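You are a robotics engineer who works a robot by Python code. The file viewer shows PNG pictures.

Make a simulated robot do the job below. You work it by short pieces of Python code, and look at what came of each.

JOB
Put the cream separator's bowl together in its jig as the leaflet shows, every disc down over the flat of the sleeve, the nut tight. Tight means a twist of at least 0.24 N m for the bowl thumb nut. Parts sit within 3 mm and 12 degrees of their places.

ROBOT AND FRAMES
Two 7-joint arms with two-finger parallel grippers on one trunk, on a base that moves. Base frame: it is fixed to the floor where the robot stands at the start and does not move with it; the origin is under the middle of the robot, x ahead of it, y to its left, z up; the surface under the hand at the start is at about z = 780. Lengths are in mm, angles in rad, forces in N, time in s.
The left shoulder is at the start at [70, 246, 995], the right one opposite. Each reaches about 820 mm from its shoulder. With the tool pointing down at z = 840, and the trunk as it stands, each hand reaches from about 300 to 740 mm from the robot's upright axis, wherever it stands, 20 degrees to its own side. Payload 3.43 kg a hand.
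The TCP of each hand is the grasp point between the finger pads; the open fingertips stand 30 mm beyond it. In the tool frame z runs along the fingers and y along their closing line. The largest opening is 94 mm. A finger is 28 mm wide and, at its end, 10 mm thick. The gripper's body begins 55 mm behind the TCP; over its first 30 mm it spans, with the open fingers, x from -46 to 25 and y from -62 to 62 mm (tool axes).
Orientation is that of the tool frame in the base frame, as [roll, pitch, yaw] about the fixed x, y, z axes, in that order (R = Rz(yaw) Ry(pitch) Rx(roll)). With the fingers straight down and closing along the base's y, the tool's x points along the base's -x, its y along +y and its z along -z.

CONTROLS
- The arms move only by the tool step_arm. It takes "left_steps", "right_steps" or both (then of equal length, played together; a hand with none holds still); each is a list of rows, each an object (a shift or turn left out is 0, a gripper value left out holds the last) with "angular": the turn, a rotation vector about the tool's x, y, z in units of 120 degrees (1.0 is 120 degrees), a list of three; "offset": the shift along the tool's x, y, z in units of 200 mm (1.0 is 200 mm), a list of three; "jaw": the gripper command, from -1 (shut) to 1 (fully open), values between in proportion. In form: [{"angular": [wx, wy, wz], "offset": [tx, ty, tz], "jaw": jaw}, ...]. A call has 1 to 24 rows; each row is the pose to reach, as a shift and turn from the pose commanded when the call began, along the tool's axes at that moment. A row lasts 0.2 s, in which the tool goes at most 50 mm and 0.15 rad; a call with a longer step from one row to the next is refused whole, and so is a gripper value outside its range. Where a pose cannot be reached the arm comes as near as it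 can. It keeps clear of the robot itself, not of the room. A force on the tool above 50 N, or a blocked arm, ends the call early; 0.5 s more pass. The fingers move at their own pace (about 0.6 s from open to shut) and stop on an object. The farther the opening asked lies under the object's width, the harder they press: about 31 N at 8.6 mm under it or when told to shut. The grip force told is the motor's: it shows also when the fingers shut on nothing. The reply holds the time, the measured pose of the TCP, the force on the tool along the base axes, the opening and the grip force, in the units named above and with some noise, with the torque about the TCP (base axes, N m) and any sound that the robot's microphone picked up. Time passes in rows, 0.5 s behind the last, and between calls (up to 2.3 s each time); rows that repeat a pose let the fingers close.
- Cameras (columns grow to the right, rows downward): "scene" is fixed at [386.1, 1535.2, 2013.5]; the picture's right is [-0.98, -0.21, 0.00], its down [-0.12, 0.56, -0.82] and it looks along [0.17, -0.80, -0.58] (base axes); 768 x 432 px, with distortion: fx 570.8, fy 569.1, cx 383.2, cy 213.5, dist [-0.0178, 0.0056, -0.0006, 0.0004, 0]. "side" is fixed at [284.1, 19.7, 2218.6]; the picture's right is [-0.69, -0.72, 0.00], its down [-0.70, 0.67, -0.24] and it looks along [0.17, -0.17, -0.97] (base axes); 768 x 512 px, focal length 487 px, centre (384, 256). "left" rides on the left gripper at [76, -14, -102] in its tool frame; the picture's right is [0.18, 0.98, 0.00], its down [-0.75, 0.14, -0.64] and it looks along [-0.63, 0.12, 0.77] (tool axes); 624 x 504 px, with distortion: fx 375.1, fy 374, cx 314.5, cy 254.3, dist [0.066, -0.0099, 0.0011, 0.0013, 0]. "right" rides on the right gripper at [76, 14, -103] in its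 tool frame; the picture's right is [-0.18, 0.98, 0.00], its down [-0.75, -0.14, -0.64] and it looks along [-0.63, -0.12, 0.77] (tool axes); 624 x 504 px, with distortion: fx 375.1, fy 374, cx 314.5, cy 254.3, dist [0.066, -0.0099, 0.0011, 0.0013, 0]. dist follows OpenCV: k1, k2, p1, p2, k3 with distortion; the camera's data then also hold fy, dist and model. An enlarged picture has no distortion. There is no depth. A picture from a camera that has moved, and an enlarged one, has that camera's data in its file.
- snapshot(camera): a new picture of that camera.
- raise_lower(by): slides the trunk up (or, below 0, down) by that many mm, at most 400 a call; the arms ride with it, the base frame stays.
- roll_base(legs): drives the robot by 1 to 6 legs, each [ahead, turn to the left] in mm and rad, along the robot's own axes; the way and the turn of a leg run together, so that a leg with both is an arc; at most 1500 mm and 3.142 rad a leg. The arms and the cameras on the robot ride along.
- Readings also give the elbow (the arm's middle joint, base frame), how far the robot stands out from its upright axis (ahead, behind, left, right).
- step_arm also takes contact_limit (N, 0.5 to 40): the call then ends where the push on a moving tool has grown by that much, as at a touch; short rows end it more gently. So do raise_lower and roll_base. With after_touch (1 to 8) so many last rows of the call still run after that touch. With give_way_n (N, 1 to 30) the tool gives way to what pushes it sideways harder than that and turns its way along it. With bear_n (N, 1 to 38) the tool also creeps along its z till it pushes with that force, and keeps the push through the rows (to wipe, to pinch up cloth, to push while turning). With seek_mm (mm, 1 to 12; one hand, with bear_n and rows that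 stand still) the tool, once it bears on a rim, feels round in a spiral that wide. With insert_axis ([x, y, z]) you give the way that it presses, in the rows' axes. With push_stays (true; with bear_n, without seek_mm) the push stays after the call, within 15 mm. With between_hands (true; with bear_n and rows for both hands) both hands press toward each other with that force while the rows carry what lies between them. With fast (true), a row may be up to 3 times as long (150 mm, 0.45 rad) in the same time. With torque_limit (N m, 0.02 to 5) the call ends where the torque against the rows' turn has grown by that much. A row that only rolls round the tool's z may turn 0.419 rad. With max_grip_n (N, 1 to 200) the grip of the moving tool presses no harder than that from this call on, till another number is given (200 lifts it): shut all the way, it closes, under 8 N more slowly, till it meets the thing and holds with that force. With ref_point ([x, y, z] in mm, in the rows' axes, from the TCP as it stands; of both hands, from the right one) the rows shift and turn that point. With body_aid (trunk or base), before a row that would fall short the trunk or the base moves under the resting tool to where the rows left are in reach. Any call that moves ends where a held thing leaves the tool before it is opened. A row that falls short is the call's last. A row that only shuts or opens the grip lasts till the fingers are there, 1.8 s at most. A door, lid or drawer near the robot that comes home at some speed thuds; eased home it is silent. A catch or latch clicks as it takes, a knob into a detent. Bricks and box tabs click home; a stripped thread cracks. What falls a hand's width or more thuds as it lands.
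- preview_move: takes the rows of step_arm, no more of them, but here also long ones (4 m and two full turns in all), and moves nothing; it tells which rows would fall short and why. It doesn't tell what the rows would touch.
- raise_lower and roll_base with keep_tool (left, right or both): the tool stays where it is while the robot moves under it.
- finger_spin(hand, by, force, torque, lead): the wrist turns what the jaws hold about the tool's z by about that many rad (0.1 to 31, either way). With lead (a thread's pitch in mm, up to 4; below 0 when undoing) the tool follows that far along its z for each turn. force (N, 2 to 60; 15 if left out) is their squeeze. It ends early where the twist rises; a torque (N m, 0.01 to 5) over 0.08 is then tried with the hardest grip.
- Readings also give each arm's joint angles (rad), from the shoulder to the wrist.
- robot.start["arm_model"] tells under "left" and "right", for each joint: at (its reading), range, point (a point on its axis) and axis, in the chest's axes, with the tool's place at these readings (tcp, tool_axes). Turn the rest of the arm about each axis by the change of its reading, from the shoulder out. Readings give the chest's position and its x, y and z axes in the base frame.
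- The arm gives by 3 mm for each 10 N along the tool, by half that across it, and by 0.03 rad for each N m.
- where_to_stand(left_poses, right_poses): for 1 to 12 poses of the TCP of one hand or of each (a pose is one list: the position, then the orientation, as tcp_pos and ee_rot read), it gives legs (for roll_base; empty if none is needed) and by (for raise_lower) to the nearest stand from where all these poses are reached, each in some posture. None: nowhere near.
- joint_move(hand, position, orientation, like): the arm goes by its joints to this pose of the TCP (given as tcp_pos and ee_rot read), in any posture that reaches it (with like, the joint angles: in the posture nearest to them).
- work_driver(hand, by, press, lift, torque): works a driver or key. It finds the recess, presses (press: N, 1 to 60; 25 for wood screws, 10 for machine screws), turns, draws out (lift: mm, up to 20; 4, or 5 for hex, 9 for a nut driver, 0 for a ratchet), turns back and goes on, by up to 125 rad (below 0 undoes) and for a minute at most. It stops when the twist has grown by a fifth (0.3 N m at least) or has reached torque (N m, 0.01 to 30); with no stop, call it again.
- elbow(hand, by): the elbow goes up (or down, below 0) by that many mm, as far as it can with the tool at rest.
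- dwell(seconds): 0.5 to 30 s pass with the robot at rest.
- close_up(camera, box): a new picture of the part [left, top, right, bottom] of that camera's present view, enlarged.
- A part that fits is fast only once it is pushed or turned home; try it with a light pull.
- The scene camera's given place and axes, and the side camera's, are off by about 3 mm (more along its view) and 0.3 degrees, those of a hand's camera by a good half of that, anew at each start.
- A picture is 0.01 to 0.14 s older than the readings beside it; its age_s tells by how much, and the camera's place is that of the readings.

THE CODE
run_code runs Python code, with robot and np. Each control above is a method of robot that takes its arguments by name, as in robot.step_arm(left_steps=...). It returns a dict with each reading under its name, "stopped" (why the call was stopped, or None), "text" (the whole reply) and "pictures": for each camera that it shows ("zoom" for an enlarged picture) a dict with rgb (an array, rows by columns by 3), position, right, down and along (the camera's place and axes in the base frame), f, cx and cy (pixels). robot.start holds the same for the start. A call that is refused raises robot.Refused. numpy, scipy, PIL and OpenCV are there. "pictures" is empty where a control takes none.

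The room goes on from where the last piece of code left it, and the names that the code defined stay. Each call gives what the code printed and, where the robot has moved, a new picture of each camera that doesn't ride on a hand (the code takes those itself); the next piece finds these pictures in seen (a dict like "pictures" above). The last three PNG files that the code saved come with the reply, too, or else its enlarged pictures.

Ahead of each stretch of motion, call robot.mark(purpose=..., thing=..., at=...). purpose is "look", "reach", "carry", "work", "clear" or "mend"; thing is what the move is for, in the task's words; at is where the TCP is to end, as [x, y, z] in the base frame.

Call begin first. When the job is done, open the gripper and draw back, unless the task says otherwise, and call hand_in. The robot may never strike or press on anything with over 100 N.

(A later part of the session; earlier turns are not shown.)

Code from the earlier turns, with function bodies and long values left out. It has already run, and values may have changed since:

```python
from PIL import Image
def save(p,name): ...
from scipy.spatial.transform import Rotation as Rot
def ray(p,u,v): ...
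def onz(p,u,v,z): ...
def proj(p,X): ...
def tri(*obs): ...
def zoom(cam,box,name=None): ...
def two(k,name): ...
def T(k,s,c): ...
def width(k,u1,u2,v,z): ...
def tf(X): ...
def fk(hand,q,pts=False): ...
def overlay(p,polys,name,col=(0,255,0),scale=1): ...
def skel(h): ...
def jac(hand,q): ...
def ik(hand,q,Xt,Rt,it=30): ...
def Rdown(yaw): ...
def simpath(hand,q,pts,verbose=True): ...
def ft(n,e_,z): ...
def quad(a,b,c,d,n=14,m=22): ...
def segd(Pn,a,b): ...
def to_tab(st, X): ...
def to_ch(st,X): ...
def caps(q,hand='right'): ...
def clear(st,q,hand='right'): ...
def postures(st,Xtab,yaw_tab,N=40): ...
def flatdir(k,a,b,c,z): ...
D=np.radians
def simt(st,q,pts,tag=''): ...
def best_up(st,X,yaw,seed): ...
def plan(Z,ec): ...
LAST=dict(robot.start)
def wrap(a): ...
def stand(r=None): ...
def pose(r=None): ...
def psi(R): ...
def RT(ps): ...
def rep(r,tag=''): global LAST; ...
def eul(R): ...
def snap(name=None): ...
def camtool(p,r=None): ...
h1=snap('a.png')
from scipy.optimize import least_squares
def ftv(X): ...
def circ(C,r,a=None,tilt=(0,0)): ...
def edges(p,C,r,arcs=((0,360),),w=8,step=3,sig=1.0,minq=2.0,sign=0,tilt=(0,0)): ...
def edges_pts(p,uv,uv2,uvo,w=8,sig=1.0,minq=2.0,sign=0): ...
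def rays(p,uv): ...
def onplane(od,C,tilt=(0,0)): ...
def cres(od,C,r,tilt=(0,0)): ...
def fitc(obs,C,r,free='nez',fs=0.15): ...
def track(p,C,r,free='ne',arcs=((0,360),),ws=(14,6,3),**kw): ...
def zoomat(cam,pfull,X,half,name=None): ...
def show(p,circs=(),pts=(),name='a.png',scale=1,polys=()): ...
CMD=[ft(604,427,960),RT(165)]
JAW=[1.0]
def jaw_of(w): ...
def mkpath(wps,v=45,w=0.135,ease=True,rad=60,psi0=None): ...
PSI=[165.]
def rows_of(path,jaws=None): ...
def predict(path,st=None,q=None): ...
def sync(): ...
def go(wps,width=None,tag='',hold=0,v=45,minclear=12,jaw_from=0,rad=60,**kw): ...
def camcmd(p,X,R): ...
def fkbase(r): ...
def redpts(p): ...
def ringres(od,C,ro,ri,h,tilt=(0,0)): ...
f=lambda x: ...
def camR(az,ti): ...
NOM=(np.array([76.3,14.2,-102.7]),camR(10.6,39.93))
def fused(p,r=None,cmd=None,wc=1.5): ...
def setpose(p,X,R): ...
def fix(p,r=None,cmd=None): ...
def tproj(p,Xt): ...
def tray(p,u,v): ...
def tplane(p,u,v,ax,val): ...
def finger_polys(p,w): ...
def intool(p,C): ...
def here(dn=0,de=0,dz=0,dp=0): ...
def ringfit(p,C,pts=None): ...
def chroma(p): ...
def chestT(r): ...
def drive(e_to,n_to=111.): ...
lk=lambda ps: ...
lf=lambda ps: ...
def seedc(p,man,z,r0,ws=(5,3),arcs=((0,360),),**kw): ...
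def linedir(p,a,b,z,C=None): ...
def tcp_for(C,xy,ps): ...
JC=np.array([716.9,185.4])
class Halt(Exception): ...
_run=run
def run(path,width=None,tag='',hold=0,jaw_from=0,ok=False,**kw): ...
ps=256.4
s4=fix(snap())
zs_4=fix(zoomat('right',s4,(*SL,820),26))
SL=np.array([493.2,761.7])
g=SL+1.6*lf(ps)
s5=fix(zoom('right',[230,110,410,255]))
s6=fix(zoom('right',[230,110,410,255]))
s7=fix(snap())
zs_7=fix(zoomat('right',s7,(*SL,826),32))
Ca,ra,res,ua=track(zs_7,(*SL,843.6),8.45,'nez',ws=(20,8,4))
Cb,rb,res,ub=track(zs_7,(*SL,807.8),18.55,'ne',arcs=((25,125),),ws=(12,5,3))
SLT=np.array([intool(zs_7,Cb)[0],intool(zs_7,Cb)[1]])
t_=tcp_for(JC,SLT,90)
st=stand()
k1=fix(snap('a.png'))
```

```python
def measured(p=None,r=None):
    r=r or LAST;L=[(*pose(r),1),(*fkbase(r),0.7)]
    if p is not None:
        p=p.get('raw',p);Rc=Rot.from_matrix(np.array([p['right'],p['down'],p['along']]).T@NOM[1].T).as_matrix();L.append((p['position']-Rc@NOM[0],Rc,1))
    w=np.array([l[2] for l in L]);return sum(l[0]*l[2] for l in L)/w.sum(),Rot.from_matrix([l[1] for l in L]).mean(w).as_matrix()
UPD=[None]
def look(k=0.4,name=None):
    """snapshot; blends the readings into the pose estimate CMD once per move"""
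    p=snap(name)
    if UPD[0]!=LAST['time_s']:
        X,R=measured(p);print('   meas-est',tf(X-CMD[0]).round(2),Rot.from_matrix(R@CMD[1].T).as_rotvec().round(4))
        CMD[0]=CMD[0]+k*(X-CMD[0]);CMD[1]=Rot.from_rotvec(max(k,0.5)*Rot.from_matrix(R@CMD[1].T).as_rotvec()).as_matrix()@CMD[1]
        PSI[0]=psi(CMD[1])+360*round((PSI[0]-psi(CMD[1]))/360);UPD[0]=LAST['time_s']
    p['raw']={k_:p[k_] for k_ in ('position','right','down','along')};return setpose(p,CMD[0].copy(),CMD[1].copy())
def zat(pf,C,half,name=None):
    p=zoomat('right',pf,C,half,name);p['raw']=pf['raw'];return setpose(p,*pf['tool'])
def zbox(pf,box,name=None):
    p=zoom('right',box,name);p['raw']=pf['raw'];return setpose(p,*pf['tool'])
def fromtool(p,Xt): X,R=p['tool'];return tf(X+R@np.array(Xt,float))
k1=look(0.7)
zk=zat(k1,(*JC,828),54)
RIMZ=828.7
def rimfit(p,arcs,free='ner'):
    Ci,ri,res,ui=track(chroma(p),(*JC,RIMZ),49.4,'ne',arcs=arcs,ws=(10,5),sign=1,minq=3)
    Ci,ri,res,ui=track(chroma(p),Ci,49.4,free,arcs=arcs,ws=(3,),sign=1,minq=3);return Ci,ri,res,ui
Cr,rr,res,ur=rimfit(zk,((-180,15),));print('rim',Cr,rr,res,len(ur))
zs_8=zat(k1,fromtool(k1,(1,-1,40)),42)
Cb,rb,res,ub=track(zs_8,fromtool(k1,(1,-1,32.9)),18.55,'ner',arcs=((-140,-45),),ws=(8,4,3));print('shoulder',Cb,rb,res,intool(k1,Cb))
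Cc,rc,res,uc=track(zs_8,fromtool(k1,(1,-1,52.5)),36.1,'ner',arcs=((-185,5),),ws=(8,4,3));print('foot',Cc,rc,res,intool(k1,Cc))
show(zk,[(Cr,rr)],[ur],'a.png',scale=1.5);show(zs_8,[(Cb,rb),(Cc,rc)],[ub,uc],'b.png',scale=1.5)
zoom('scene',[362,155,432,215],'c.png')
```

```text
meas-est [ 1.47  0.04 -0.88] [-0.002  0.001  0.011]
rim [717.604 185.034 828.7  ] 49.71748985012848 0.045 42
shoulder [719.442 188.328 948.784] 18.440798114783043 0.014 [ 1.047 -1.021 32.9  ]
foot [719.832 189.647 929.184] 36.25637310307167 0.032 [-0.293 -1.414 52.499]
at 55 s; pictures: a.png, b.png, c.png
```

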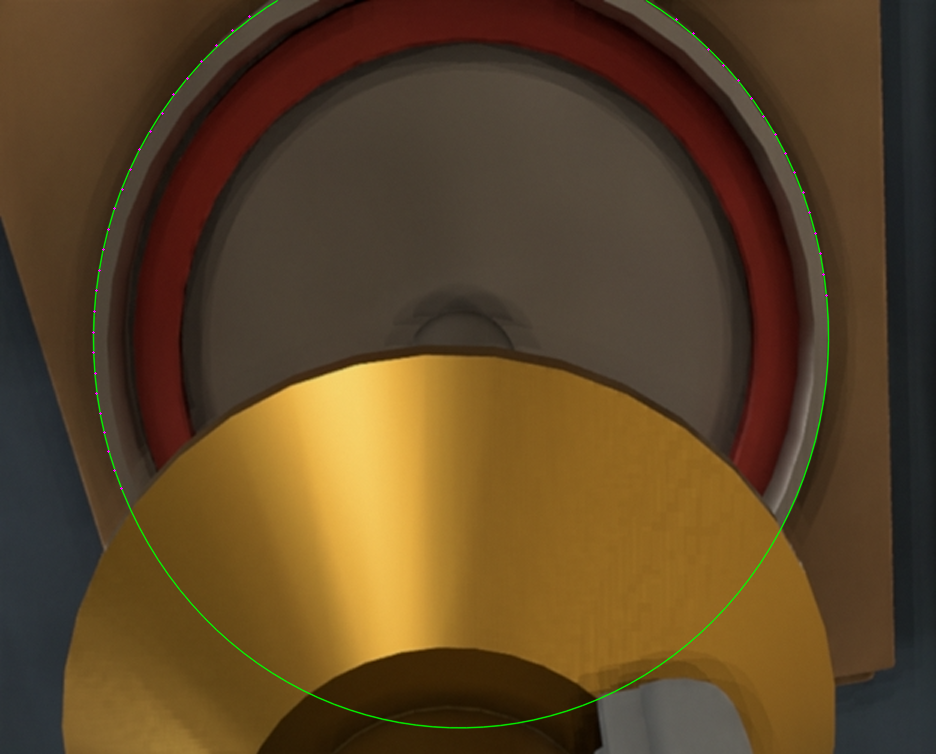

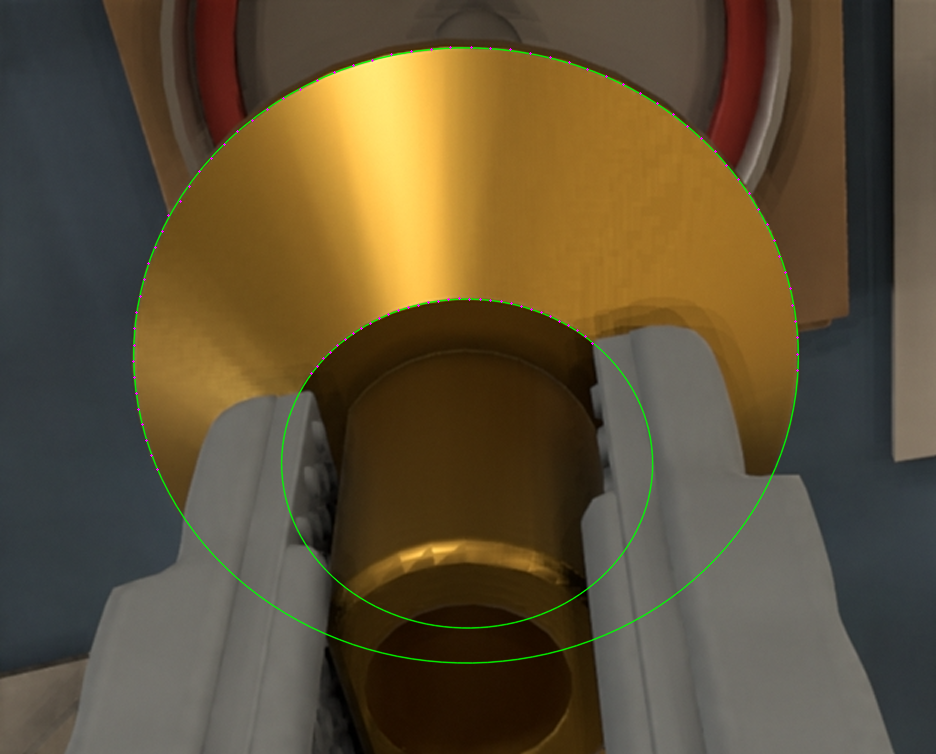

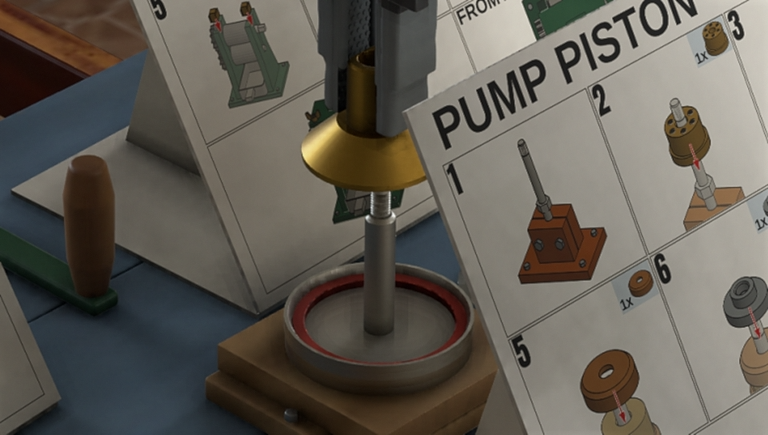

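```python
JC=np.array([717.3,185.2]);t_=tcp_for(JC,(0.7,-1.2),90)
go([(*t_,968,90)],tag='centre',v=20)
r=go([(*t_,872,90)],tag='slide on',v=12,contact_limit=6)
k2=look(0.4,'a.png');zoom('scene',[362,170,432,225],'c.png')
```

```text
predict q [ 2.65  0.38 -1.47  2.11  0.93 -0.85 -1.81] err 0.0 (26, 'body', 'pump') rows 1
centre t 56.2 stop: None | tcp [716.3 182.4 967.5] psi 90.2 zaxis [0.001 0.002] | F [-0.5  0.2 -2. ] T [0.01 0.03 0.01] w 24.9 g 31.1
    q [ 2.66  0.38 -1.47  2.11  0.92 -0.86 -1.81] elb [ 492.  274. 1390.] stand [ 110.9   81.5   90.  1163.3] (27, 'body', 'pump')
     {"right joints allow a turn about the tool's z of": [4.887, -1.396]}
   predict q [ 2.64  0.65 -1.34  2.06  0.96 -0.57 -1.98] err 0.1 (27, 'body', 'pump') rows 10
slide on t 60.8 stop: stopped in row 10 (right hand): the force on the tool changed by as much as was asked; the commanded pose now lies on the row's line, as far along as the tool got | tcp [715.  186.  874.2] psi 90.2 zaxis [-0.002 -0.   ] | F [ 1.7  2.2 -2. ] T [-0.05  0.02  0.02] w 24.9 g 31.2
    q [ 2.65  0.64 -1.34  2.06  0.95 -0.57 -1.97] elb [ 554.  261. 1352.] stand [ 110.    81.7   90.  1164.6] (37, 'wrist', 'pump')
     {"right joints allow a turn about the tool's z of": [5.061, -1.396], 'stopped in row 10 (right hand)': "the force on the tool changed by as much as was asked; the commanded pose now lies on the row's line, as far along as the tool got"}
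   meas-est [ 0.64 -0.51  0.21] [-0.    -0.    -0.001]
at 61 s; pictures: scene, side, a.png, c.png
```

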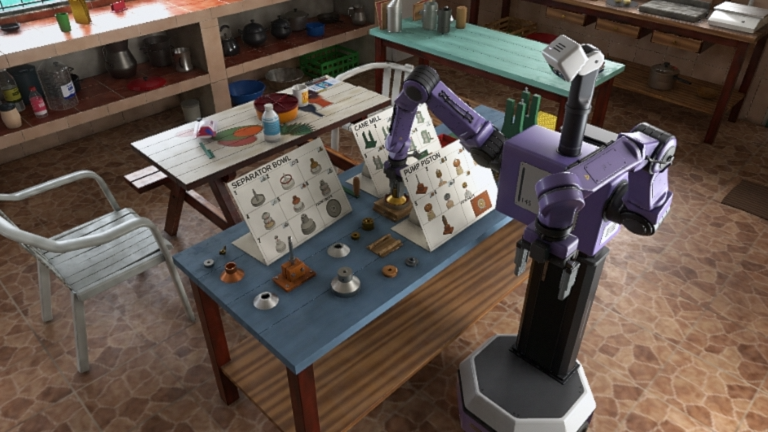

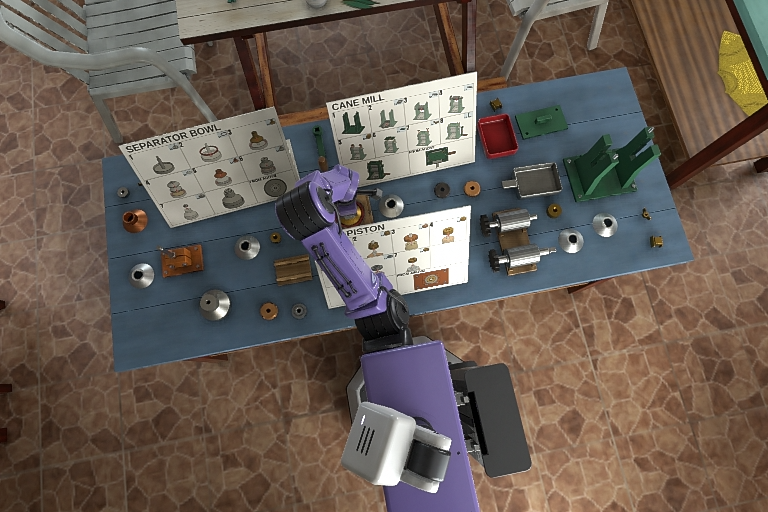

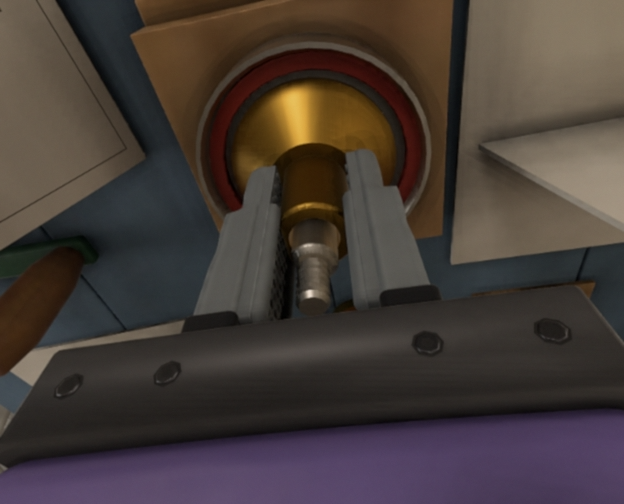

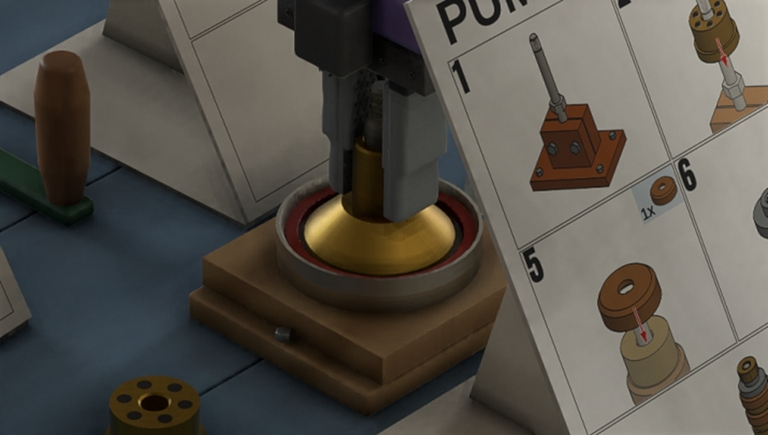

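```python
zs_9=zat(k2,fromtool(k2,(1,-1,40)),55)
Cb,rb,res,ub=track(zs_9,fromtool(k2,(1,-1,32.9)),18.55,'ne',arcs=((-140,-45),),ws=(8,4,3));print('shoulder',Cb,rb,res,intool(k2,Cb))
robot.mark(purpose='clear',thing='distributor sleeve',at=ft(716,186,955).round().tolist())
run(np.array([here()]*2),width=60,tag='open')
k3=look();zk3=zat(k3,(*JC,870),24,'a.png');zk3w=zat(k3,(*JC,835),55)
go([here(dz=955-here()[2])],width=94,tag='up')
k4=look();zk4=zat(k4,(*JC,870),24,'b.png');zk4w=zat(k4,(*JC,835),55,'c.png')
```

```text
shoulder [716.327 184.832 841.381] 18.55 0.018 [ 0.944 -1.108 32.9  ]
open t 61.3 stop: None | tcp [714.9 185.6 874.3] psi 90.2 zaxis [-0.002 -0.   ] | F [-0.1 -0.2 -0.7] T [-0.04  0.02 -0.01] w 59.8 g 0.1
    q [ 2.65  0.65 -1.34  2.06  0.95 -0.57 -1.97] elb [ 550.  258. 1351.] stand [ 110.7   80.9   90.  1164.2] (37, 'wrist', 'pump')
     {"right joints allow a turn about the tool's z of": [5.061, -1.396]}
   meas-est [ 0.48 -0.69  0.  ] [ 0.001  0.001 -0.001]
   predict q [ 2.66  0.41 -1.45  2.11  0.92 -0.81 -1.83] err 0.0 (28, 'body', 'pump') rows 4
up t 62.6 stop: None | tcp [715.4 186.3 955.6] psi 90.2 zaxis [0.004 0.002] | F [-0.3  0.6  0.4] T [ 0.04 -0.04 -0.01] w 93.9 g 0.1
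    q [ 2.66  0.41 -1.45  2.11  0.92 -0.81 -1.83] elb [ 501.  271. 1390.] stand [ 110.2   81.6   90.  1165.5] (28, 'body', 'pump')
     {"right joints allow a turn about the tool's z of": [4.887, -1.396]}
   meas-est [ 0.2  -0.01  0.9 ] [-0.001 -0.003 -0.   ]
at 63 s; pictures: scene, side, a.png, b.png, c.png
```

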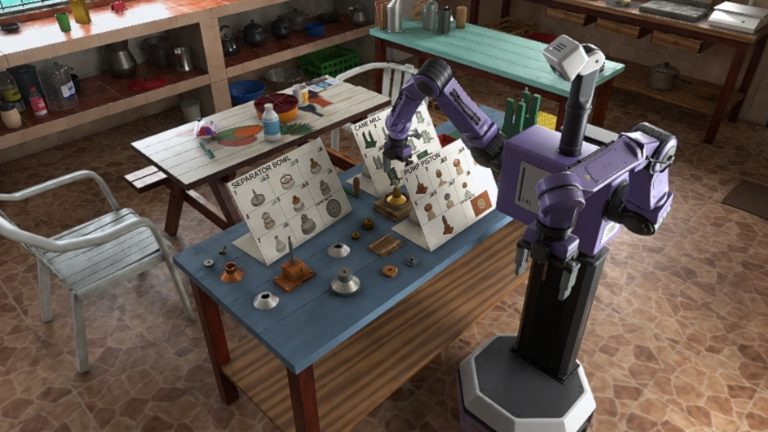

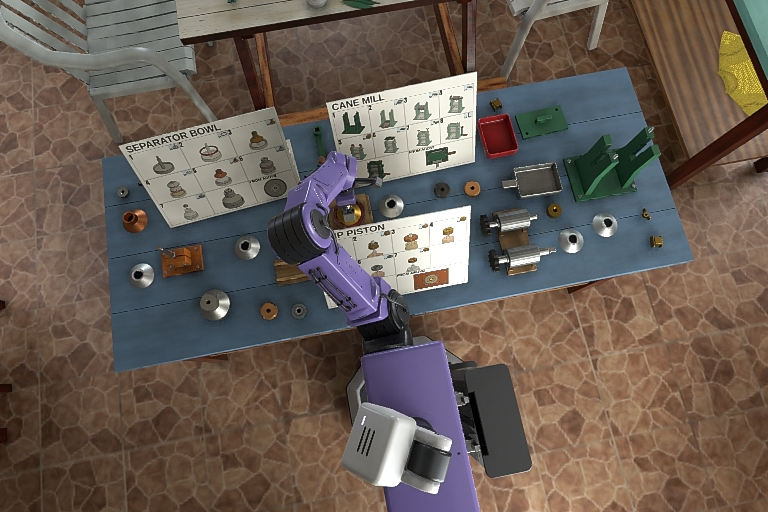

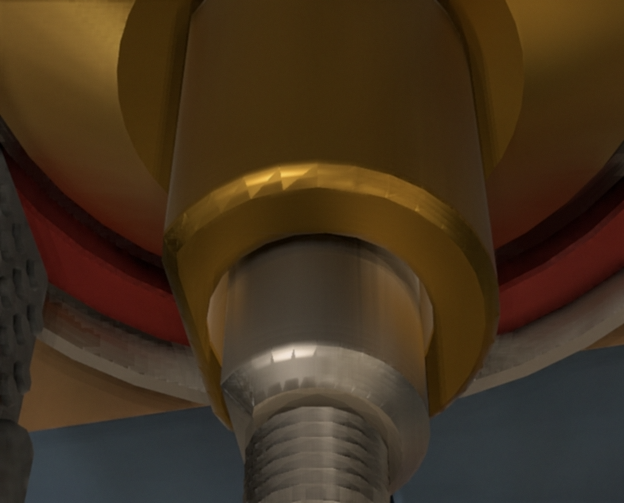

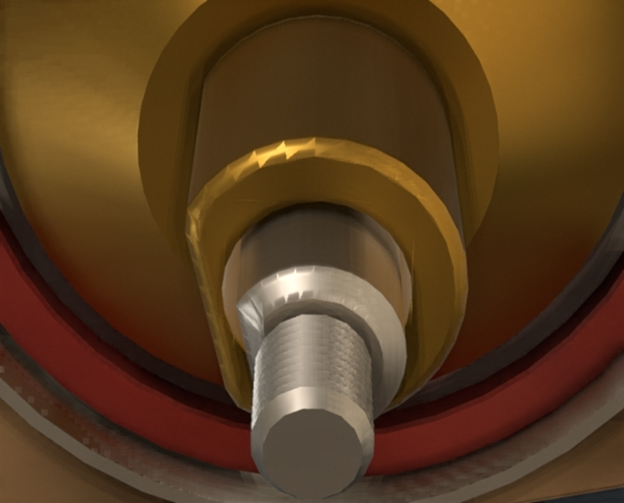

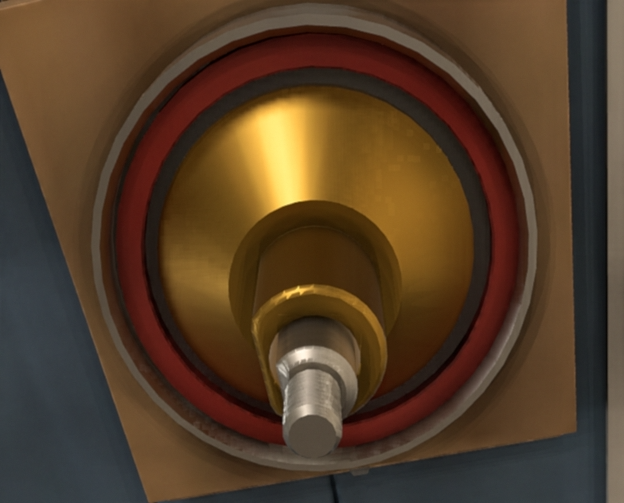

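```python
Cb,rb,res,ub4=track(zk4w,(*JC,841.4),18.55,'ner',arcs=((-210,30),),ws=(8,4,3));print('shoulder',Cb,rb,res)
Cb3,rb3,res,ub3=track(zk3w,(*JC,841.4),18.55,'ner',arcs=((-200,20),),ws=(8,4,3));print('shoulder k3',Cb3,rb3,res)
Ct,rt,res,ut=seedc(zk4,[(262,450),(362,455),(312,409),(312,497)],906.4,3.95);print('spindle',Ct,rt,res)
Cs,rs,res,us=seedc(zk4,[(467,280),(445,355),(320,137),(420,172),(225,172)],875.6,13.6,arcs=((130,310),),ws=(4,3));print('tube',Cs,rs,res)
print('flat',linedir(zk4,(186,240),(223,400),875.6,Cs),linedir(zk4,(203,85),(188,205),858,Cs))
Cr,rr,res,ur=rimfit(zk4w,((-180,180),));print('rim',Cr,rr,res)
a,b=ringfit(zk4w,(*JC,825))
show(zk4,[(Ct,rt),(Cs,rs)],[ut,us],'a.png',scale=2)
o=seedc(h1,[(96,20),(163,35),(140,62),(110,50)],800,18.6,ws=None);print('d2 from h1',o[:3])
o=seedc(h1,[(75,5),(150,82),(203,45),(196,5),(100,55)],780.5,38,ws=None);print('d2 from h1',o[:3])
```

```text
shoulder [716.569 184.619 841.4  ] 18.530745097882114 0.017
shoulder k3 [716.652 184.703 841.4  ] 18.433008292038046 0.02
spindle [717.032 185.102 906.4  ] 3.933747698225352 0.022
tube [716.616 184.698 875.6  ] 13.606693399043197 0.016
flat (np.float64(0.1), np.float64(10.58)) (np.float64(-19.7), np.float64(12.44))
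rim [716.881 185.229 828.7  ] 49.50457829761493 0.05
flat [716.009 184.736 825.73 ] 0.097 [  0.822  -0.271 129.629] | tilt [716.02  184.743 825.671] [-0.001  0.002] 0.095 [  0.815  -0.283 129.689]
d2 from h1 (array([681.798, 512.412, 800.   ]), np.float64(18.623837193048768), 0.529)
d2 from h1 (array([683.152, 511.767, 780.5  ]), np.float64(37.642382742042194), 0.76)
at 63 s; pictures: a.png
```

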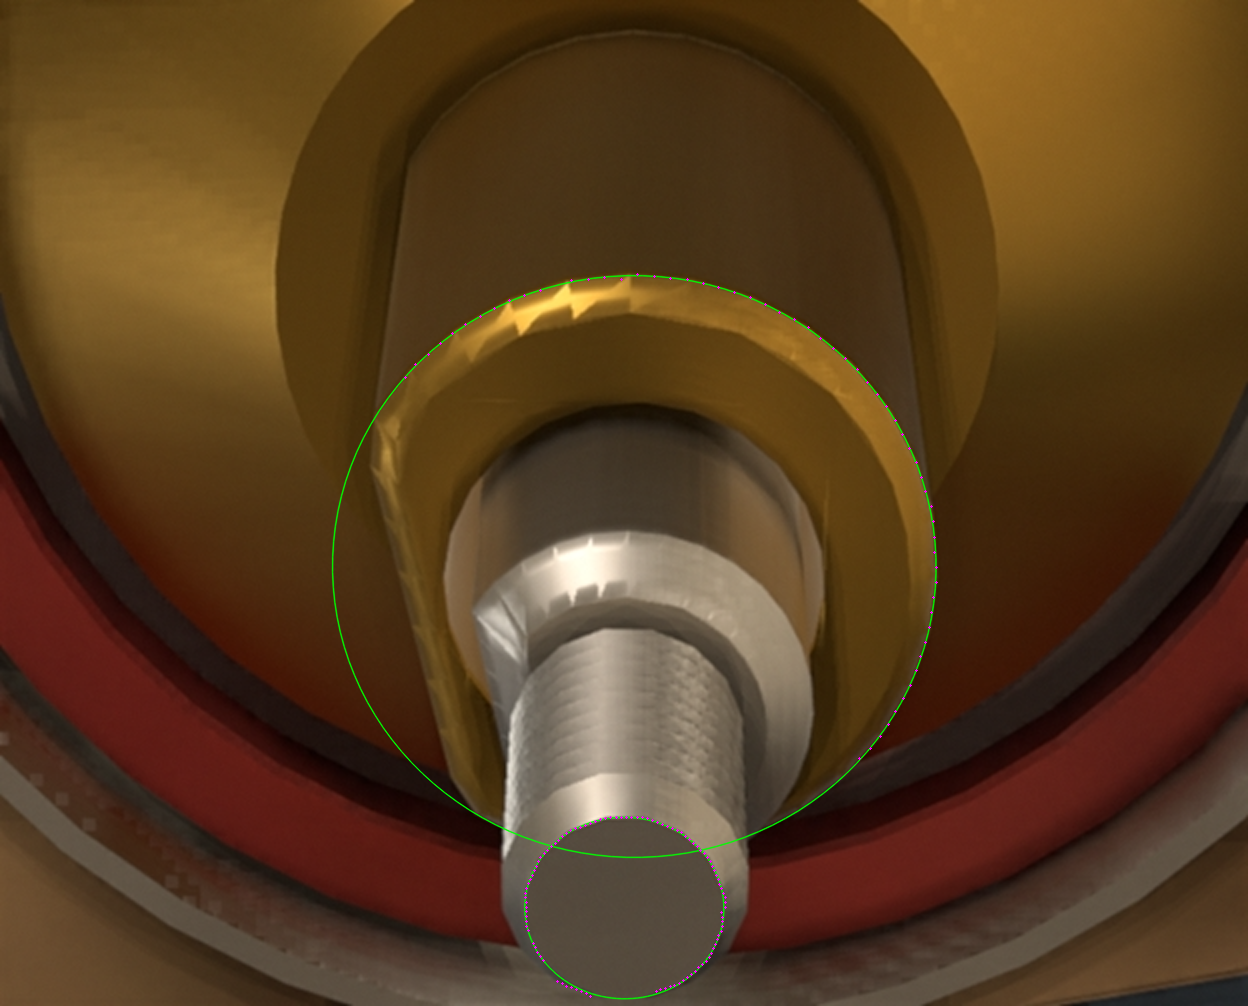

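```python
TUBE=np.array([716.6,184.7]);FL0=0.1
D2=np.array([682.5,512.]);robot.mark(purpose='reach',thing='disc 1',at=ft(*D2,810).round().tolist())
go([(720,390,955,50),(*D2,940,-10),(*D2,880,-18)],tag='over disc',rad=45)
m1=look();zm1=zat(m1,(*D2,790),46,'a.png');zm1h=zat(m1,(*D2,800),22,'b.png')
```

```text
predict q [ 1.96  0.13 -0.9   1.51  1.33 -1.1   0.85] err 0.0 (29, 'body', 'pump') rows 16
over disc t 66.3 stop: None | tcp [681.6 512.8 881.2] psi -18.0 zaxis [ 0.001 -0.002] | F [ 0.1 -0.1 -0.2] T [ 0.01 -0.02  0.03] w 93.9 g 0.1
    q [ 1.98  0.14 -0.89  1.52  1.3  -1.09  0.86] elb [ 420.  420. 1258.] stand [ 108.9   81.8   90.  1164.2] (121, 'body', 'rod')
     {"right joints allow a turn about the tool's z of": [2.094, -5.236]}
   meas-est [-0.53  0.13  1.4 ] [-0.002 -0.     0.001]
at 66 s; pictures: scene, side, a.png, b.png
```

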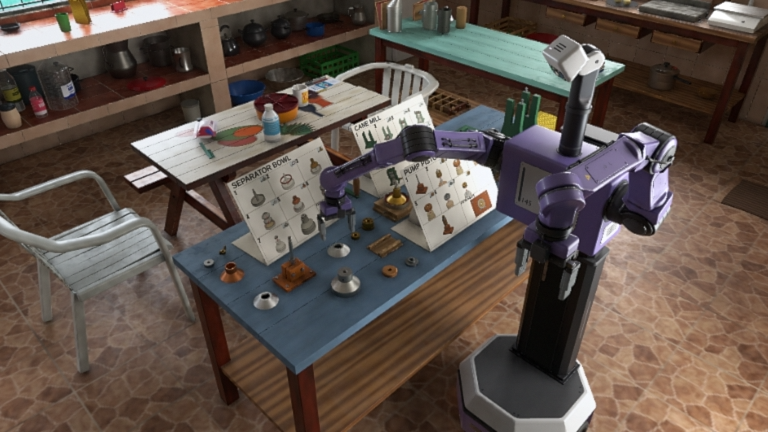

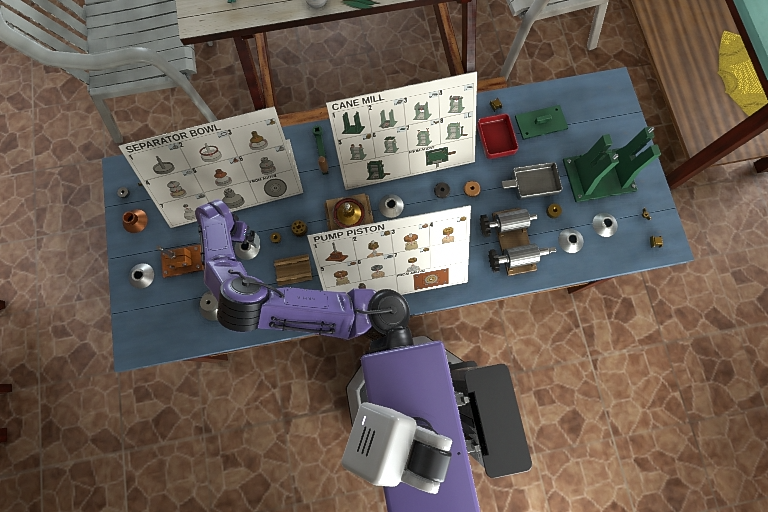

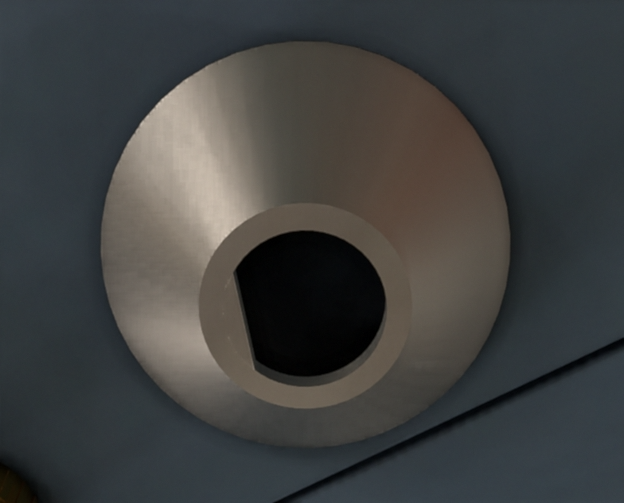

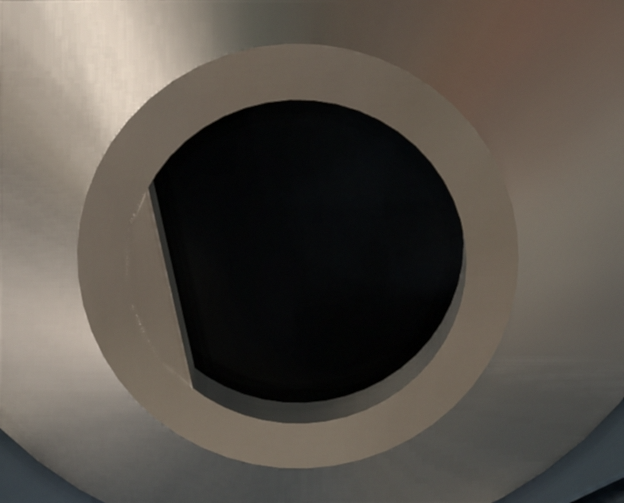

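```python
def flatfit(p,C,ang,dist=11.1,half=7.5,w=10,sign=0,tilt=(0,0)):
    for w_ in (w,max(4,w/2.5)):
        u=lk(ang);t=lf(ang);s=np.linspace(-half,half,31)
        def P3(d,ds):
            xy=d*u+(s+ds)[:,None]*t;return np.array([ft(C[0]+a,C[1]+b,C[2]+tilt[0]*a+tilt[1]*b) for a,b in xy])
        uv=edges_pts(p,proj(p,P3(dist,0)),proj(p,P3(dist,0.1)),proj(p,P3(dist+0.1,0)),w_,1.0,2.0,sign)
        Q=onplane(rays(p,uv),C,tilt)[:,:2]-np.array(C[:2])
        f_=least_squares(lambda x:Q@lk(x[0])-x[1],[ang,dist],loss='cauchy',f_scale=0.05 if w_<w else 0.3);ang,dist=f_.x
    return ang,dist,round(float(np.median(np.abs(f_.fun))),3),uv
o1=seedc(zm1,[(101,245),(511,245),(305,41),(305,448)],780.5,38);print('rim',o1[:3])
o2=seedc(zm1h,[(78,255),(518,255),(298,44),(298,468)],800,18.6);print('hub',o2[:3])
o3=seedc(zm1h,[(160,170),(298,100),(440,170),(466,255),(300,424)],800,14.3,arcs=((90,225),),ws=(4,3));print('hole',o3[:3])
fl=flatfit(zm1h,o2[0],-108,w=20,sign=1);print('flat',fl[:3])
show(zm1h,[o2[:2],o3[:2]],[o2[3],o3[3],fl[3]],'a.png',scale=1.5)
dm1=(zm1,o1,zm1h,o2,o3)
```

```text
rim (array([681.794, 511.092, 780.5  ]), np.float64(38.416989949156935), 0.035)
hub (array([682.047, 511.013, 800.   ]), np.float64(18.69380544765872), 0.01)
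hole (array([682.102, 510.963, 800.   ]), np.float64(14.31587807437103), 0.01)
flat (np.float64(-108.58040639546472), np.float64(11.003559738900083), 0.004)
at 66 s; pictures: a.png
```

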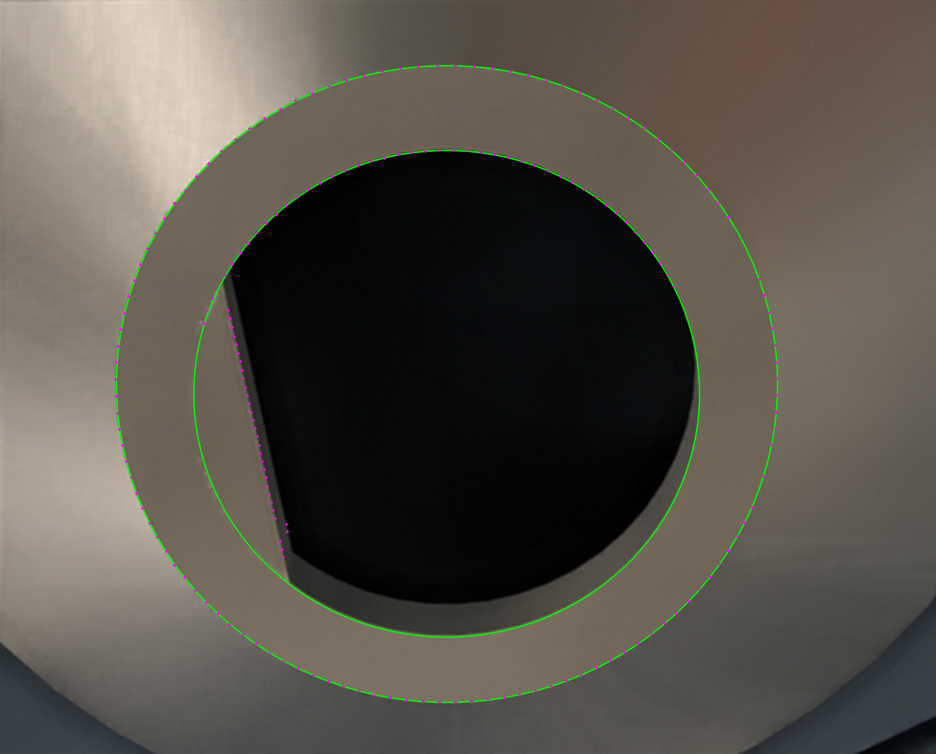

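```python
D2=np.array([681.9,511.05]);ps=-18.6
go([(*D2,816,ps)],width=88,tag='down',v=35)
m2=look();zm2=zat(m2,(*D2,790),46,'a.png');zm2h=zat(m2,(*D2,800),22)
Ch,rh,res,uh=track(zm2h,(*D2,800),18.69,'ner',ws=(14,6,3));print('hub',Ch,rh,res,intool(m2,Ch))
Cr,rr,res,ur=track(zm2,(*D2,780.5),38.4,'ner',arcs=((100,225),),ws=(8,4,3));print('rim',Cr,rr,res,intool(m2,Cr))
print('hub 2v',fitc([(zm1h,o2[3]),(zm2h,uh)],Ch,rh,'nezr'));print('rim 2v',fitc([(zm1,o1[3]),(zm2,ur)],Cr,rr,'nezr'))
r=go([(*D2,806,ps)],tag='touch',v=1.5,contact_limit=2.5)
```

```text
predict q [ 1.83  0.2  -0.81  1.43  1.35 -0.99  0.82] err 0.1 (100, 'fing2', 'sep') rows 4
down t 67.7 stop: None | tcp [681.  510.4 816.4] psi -18.4 zaxis [-0.001 -0.002] | F [ 1.1 -0.  -0.7] T [ 0.03 -0.03  0.01] w 87.9 g 0.2
    q [ 1.83  0.19 -0.82  1.43  1.36 -1.    0.82] elb [ 432.  426. 1216.] stand [ 109.1   81.9   90.  1164.6] (100, 'fing2', 'sep')
     {"right joints allow a turn about the tool's z of": [2.094, -5.061]}
   meas-est [-0.6  -0.92  0.21] [-0.003  0.002  0.003]
hub [682.015 510.857 800.   ] 18.74141527280196 0.015 [-0.277  0.307 16.084]
rim [681.801 510.955 780.5  ] 38.57490170784743 0.022 [-0.037  0.364 35.584]
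hub 2v (array([681.912, 511.001, 800.252]), np.float64(18.682096685633045), 0.048, 233)
rim 2v (array([682.091, 510.908, 779.57 ]), np.float64(38.60310503777964), 0.044, 162)
   predict q [ 1.8   0.21 -0.81  1.41  1.37 -0.99  0.81] err 0.0 (98, 'fing2', 'sep') rows 9
touch t 69.9 stop: stopped in row 9 (right hand): the force on the tool changed by as much as was asked; the commanded pose now lies on the row's line, as far along as the tool got | tcp [682.1 511.8 809.8] psi -18.4 zaxis [-0.001 -0.002] | F [-0.4  0.3  0.7] T [0.04 0.01 0.  ] w 87.8 g 0.0
    q [ 1.81  0.2  -0.81  1.42  1.36 -0.99  0.81] elb [ 435.  428. 1213.] stand [ 108.9   81.7   90.  1164.6] (100, 'fing2', 'sep')
     {"right joints allow a turn about the tool's z of": [2.094, -5.061], 'stopped in row 9 (right hand)': "the force on the tool changed by as much as was asked; the commanded pose now lies on the row's line, as far along as the tool got"}
at 70 s; pictures: scene, side, a.png
```

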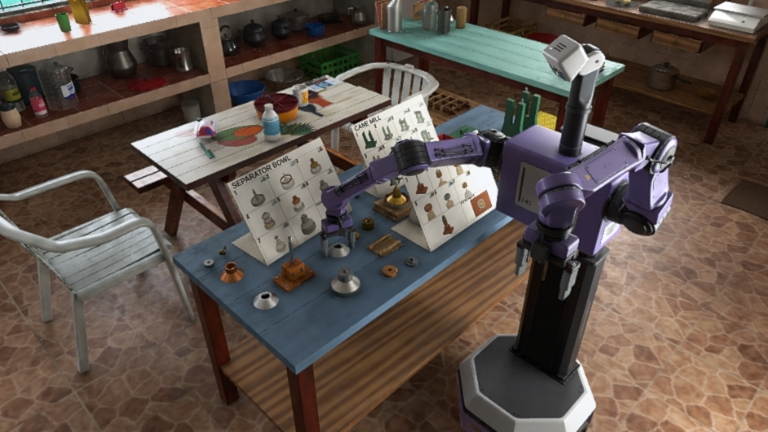

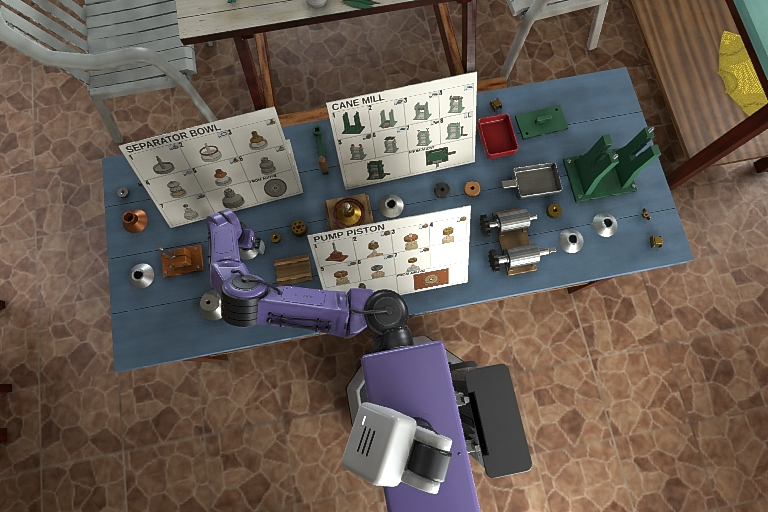

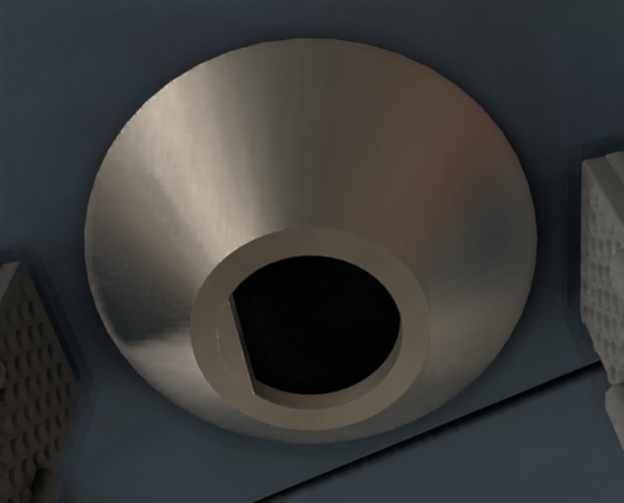

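```python
def sync():
    X,R=measured();
    if 'as much as was asked' in (LAST['stopped'] or '') and np.linalg.norm((X-CMD[0])[:2])<3: CMD[0]=np.r_[CMD[0][:2],X[2]]
    else: CMD[0]=X;CMD[1]=R;PSI[0]=psi(R)+360*round((PSI[0]-psi(R))/360)
CMD[0]=ft(*D2,809.8);CMD[1]=RT(-18.5);PSI[0]=-18.5
robot.mark(purpose='carry',thing='disc 1',at=ft(*TUBE,870).round().tolist())
run(np.array([here(dz=-0.6)]*5),width=0,tag='grip',max_grip_n=16)
m3=look(0.3);zm3=zat(m3,(*D2,790),50)
run(np.array([here(dz=2),here(dz=5),here(dz=9)]),hold=1,tag='lift')
m4=look(0.3);zm4=zat(m4,(*D2,799),50)
Image.fromarray(np.hstack([zm3['rgb'],zm4['rgb']])).save('a.png')
```

```text
grip t 71.6 stop: None | tcp [682.7 512.5 813.3] psi -18.8 zaxis [-0.    -0.004] | F [1.2 1.  8.5] T [-0.32  0.03  0.03] w 73.4 g 15.8
    q [ 1.82  0.2  -0.81  1.42  1.36 -1.    0.83] elb [ 436.  426. 1214.] stand [ 108.7   80.8   90.  1164. ] (99, 'fing2', 'sep')
     {'left_mean force': [-0.09, 0.33, 0.17], 'right_mean force': [1.29, 0.78, 9.51], "right joints allow a turn about the tool's z of": [2.094, -5.061]}
   meas-est [-0.01  0.46  4.15] [-0.003 -0.    -0.005]
lift t 73.0 stop: None | tcp [681.2 510.7 820.7] psi -18.6 zaxis [-0.003 -0.003] | F [1.  1.1 5.3] T [-0.17 -0.    0.04] w 68.3 g 14.9
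    q [ 1.84  0.2  -0.82  1.43  1.35 -1.    0.83] elb [ 432.  427. 1221.] stand [ 109.6   81.1   90.  1165.3] (101, 'fing2', 'sep')
     {"right joints allow a turn about the tool's z of": [2.094, -5.061]}
   meas-est [-0.32  0.3   1.46] [-0.     0.003  0.   ]
at 73 s; pictures: scene, side, a.png
```

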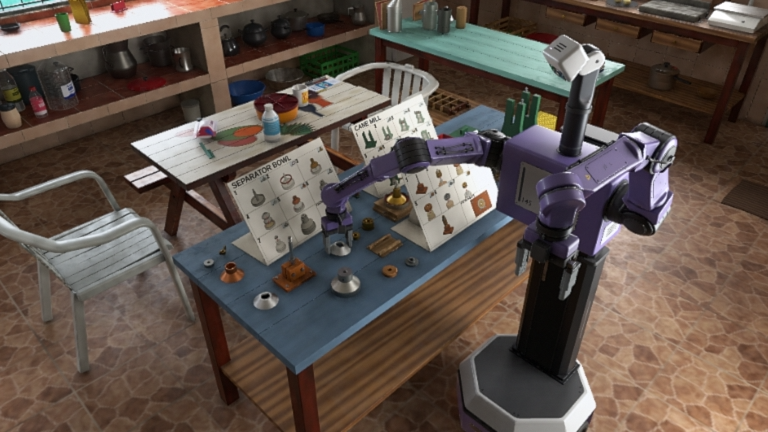

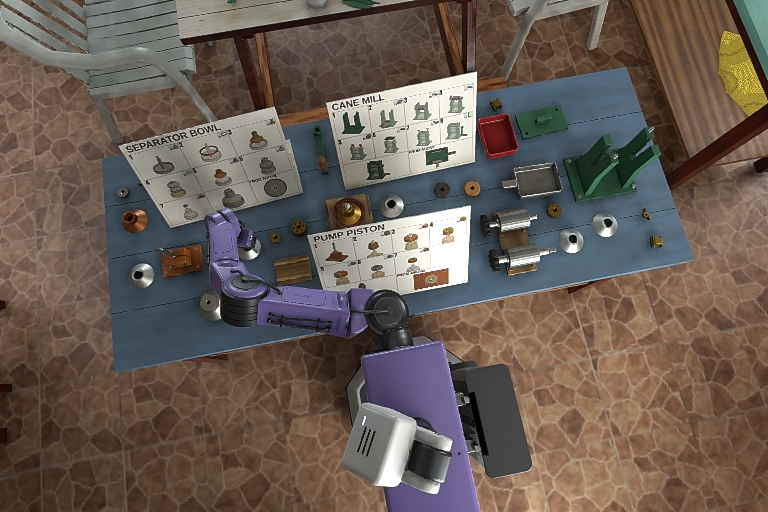

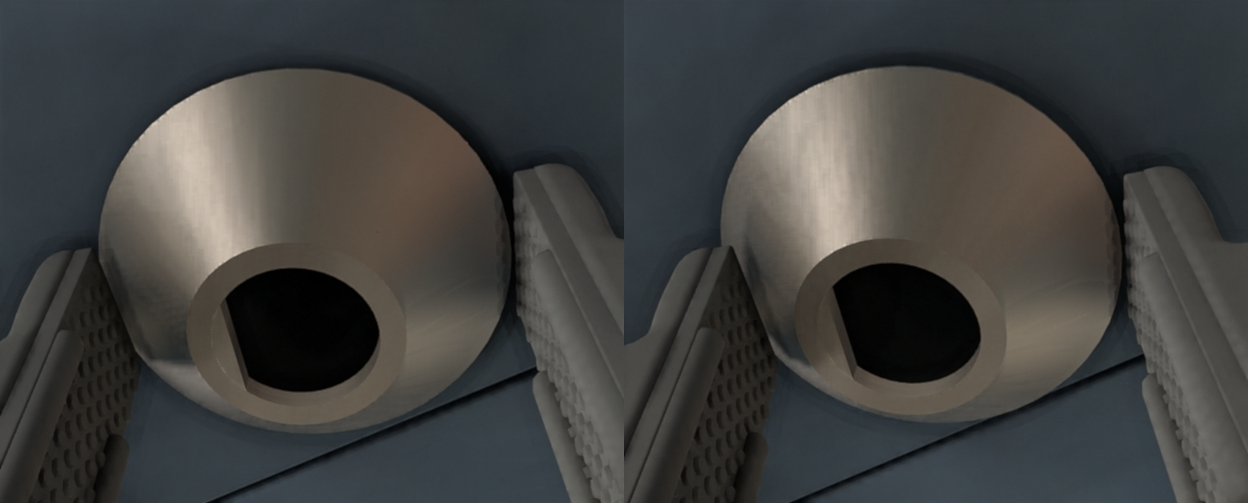

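```python
DG=dict(hub=(18.69,0),hole=(14.32,0),rim=(38.55,-20.2))
def dcirc(x,r,dz):
    N=np.array([-x[3],-x[4],1.]);N/=np.linalg.norm(N);return np.array(x[:3])+dz*N,r,(x[3],x[4])
def modelfit(feats,x0,free=(0,1,2,3,4),ws=(12,6,3),prior=None):
    """feats: (picture,r,dz,arcs,sign); x=(n,e,z,tilt_n,tilt_e)"""
    x=np.array(list(x0)+[0,0],float)[:5];sc=np.array([1,1,1,.02,.02]);idx=list(free)
    for w in ws:
        E=[]
        for p,r_,dz,arcs,sg in feats:
            C,_,t=dcirc(x,r_,dz);E.append(edges(p,C,r_,arcs,w,tilt=t,sign=sg))
        ods=[rays(f_[0],u) for f_,u in zip(feats,E)]
        def fn(v):
            y=x.copy();y[idx]=v*sc[idx];return np.concatenate([cres(od,*dcirc(y,f_[1],f_[2])) for od,f_ in zip(ods,feats)])
        s=least_squares(fn,x[idx]/sc[idx],loss='cauchy',f_scale=max(0.06,w*0.03));x[idx]=s.x*sc[idx]
    return x,round(float(np.median(np.abs(s.fun))),3),E
def showm(p,feats,x,E,name='a.png',scale=1.5,extra=()):
    return show(p,[dcirc(x,f_[1],f_[2]) for f_ in feats],[u for f_,u in zip(feats,E) if f_[0] is p]+list(extra),name,scale)
for p,z0,t0 in ((zm3,801,0.03),(zm4,804,0.12)):
    tv=t0*lf(-18.6)
    fe=[(p,18.69,0,((0,360),),0),(p,38.55,-20.2,((90,230),),0)]
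    x,res,E=modelfit(fe,(*D2,z0,*tv),ws=(25,14,8,4,3));print(x,res)
    C,r_,t=dcirc(x,38.55,-20.2)
    for a in (-18.6+90,-18.6-90):
        Pe=tf(circ(C,r_,[D(a)],t)[0]);print('  edge',Pe,intool(p,Pe))
showm(zm4,fe,x,E,'a.png')
zbox(m4,[390,115,460,215],'b.png');zbox(m4,[180,160,260,250],'c.png')
```

```text
[681.317 508.344 799.129   0.022   0.047] 0.022
  edge [694.06  545.835 780.959] [-0.408 36.743 29.455]
  edge [669.469 472.762 776.955] [ -0.478 -40.353  33.524]
[682.458 505.185 797.85   -0.073   0.309] 0.167
  edge [693.343 547.674 788.994] [ 0.685 38.209 30.851]
  edge [668.751 474.601 768.203] [  0.595 -38.87   51.72 ]
at 73 s; pictures: a.png, b.png, c.png
```

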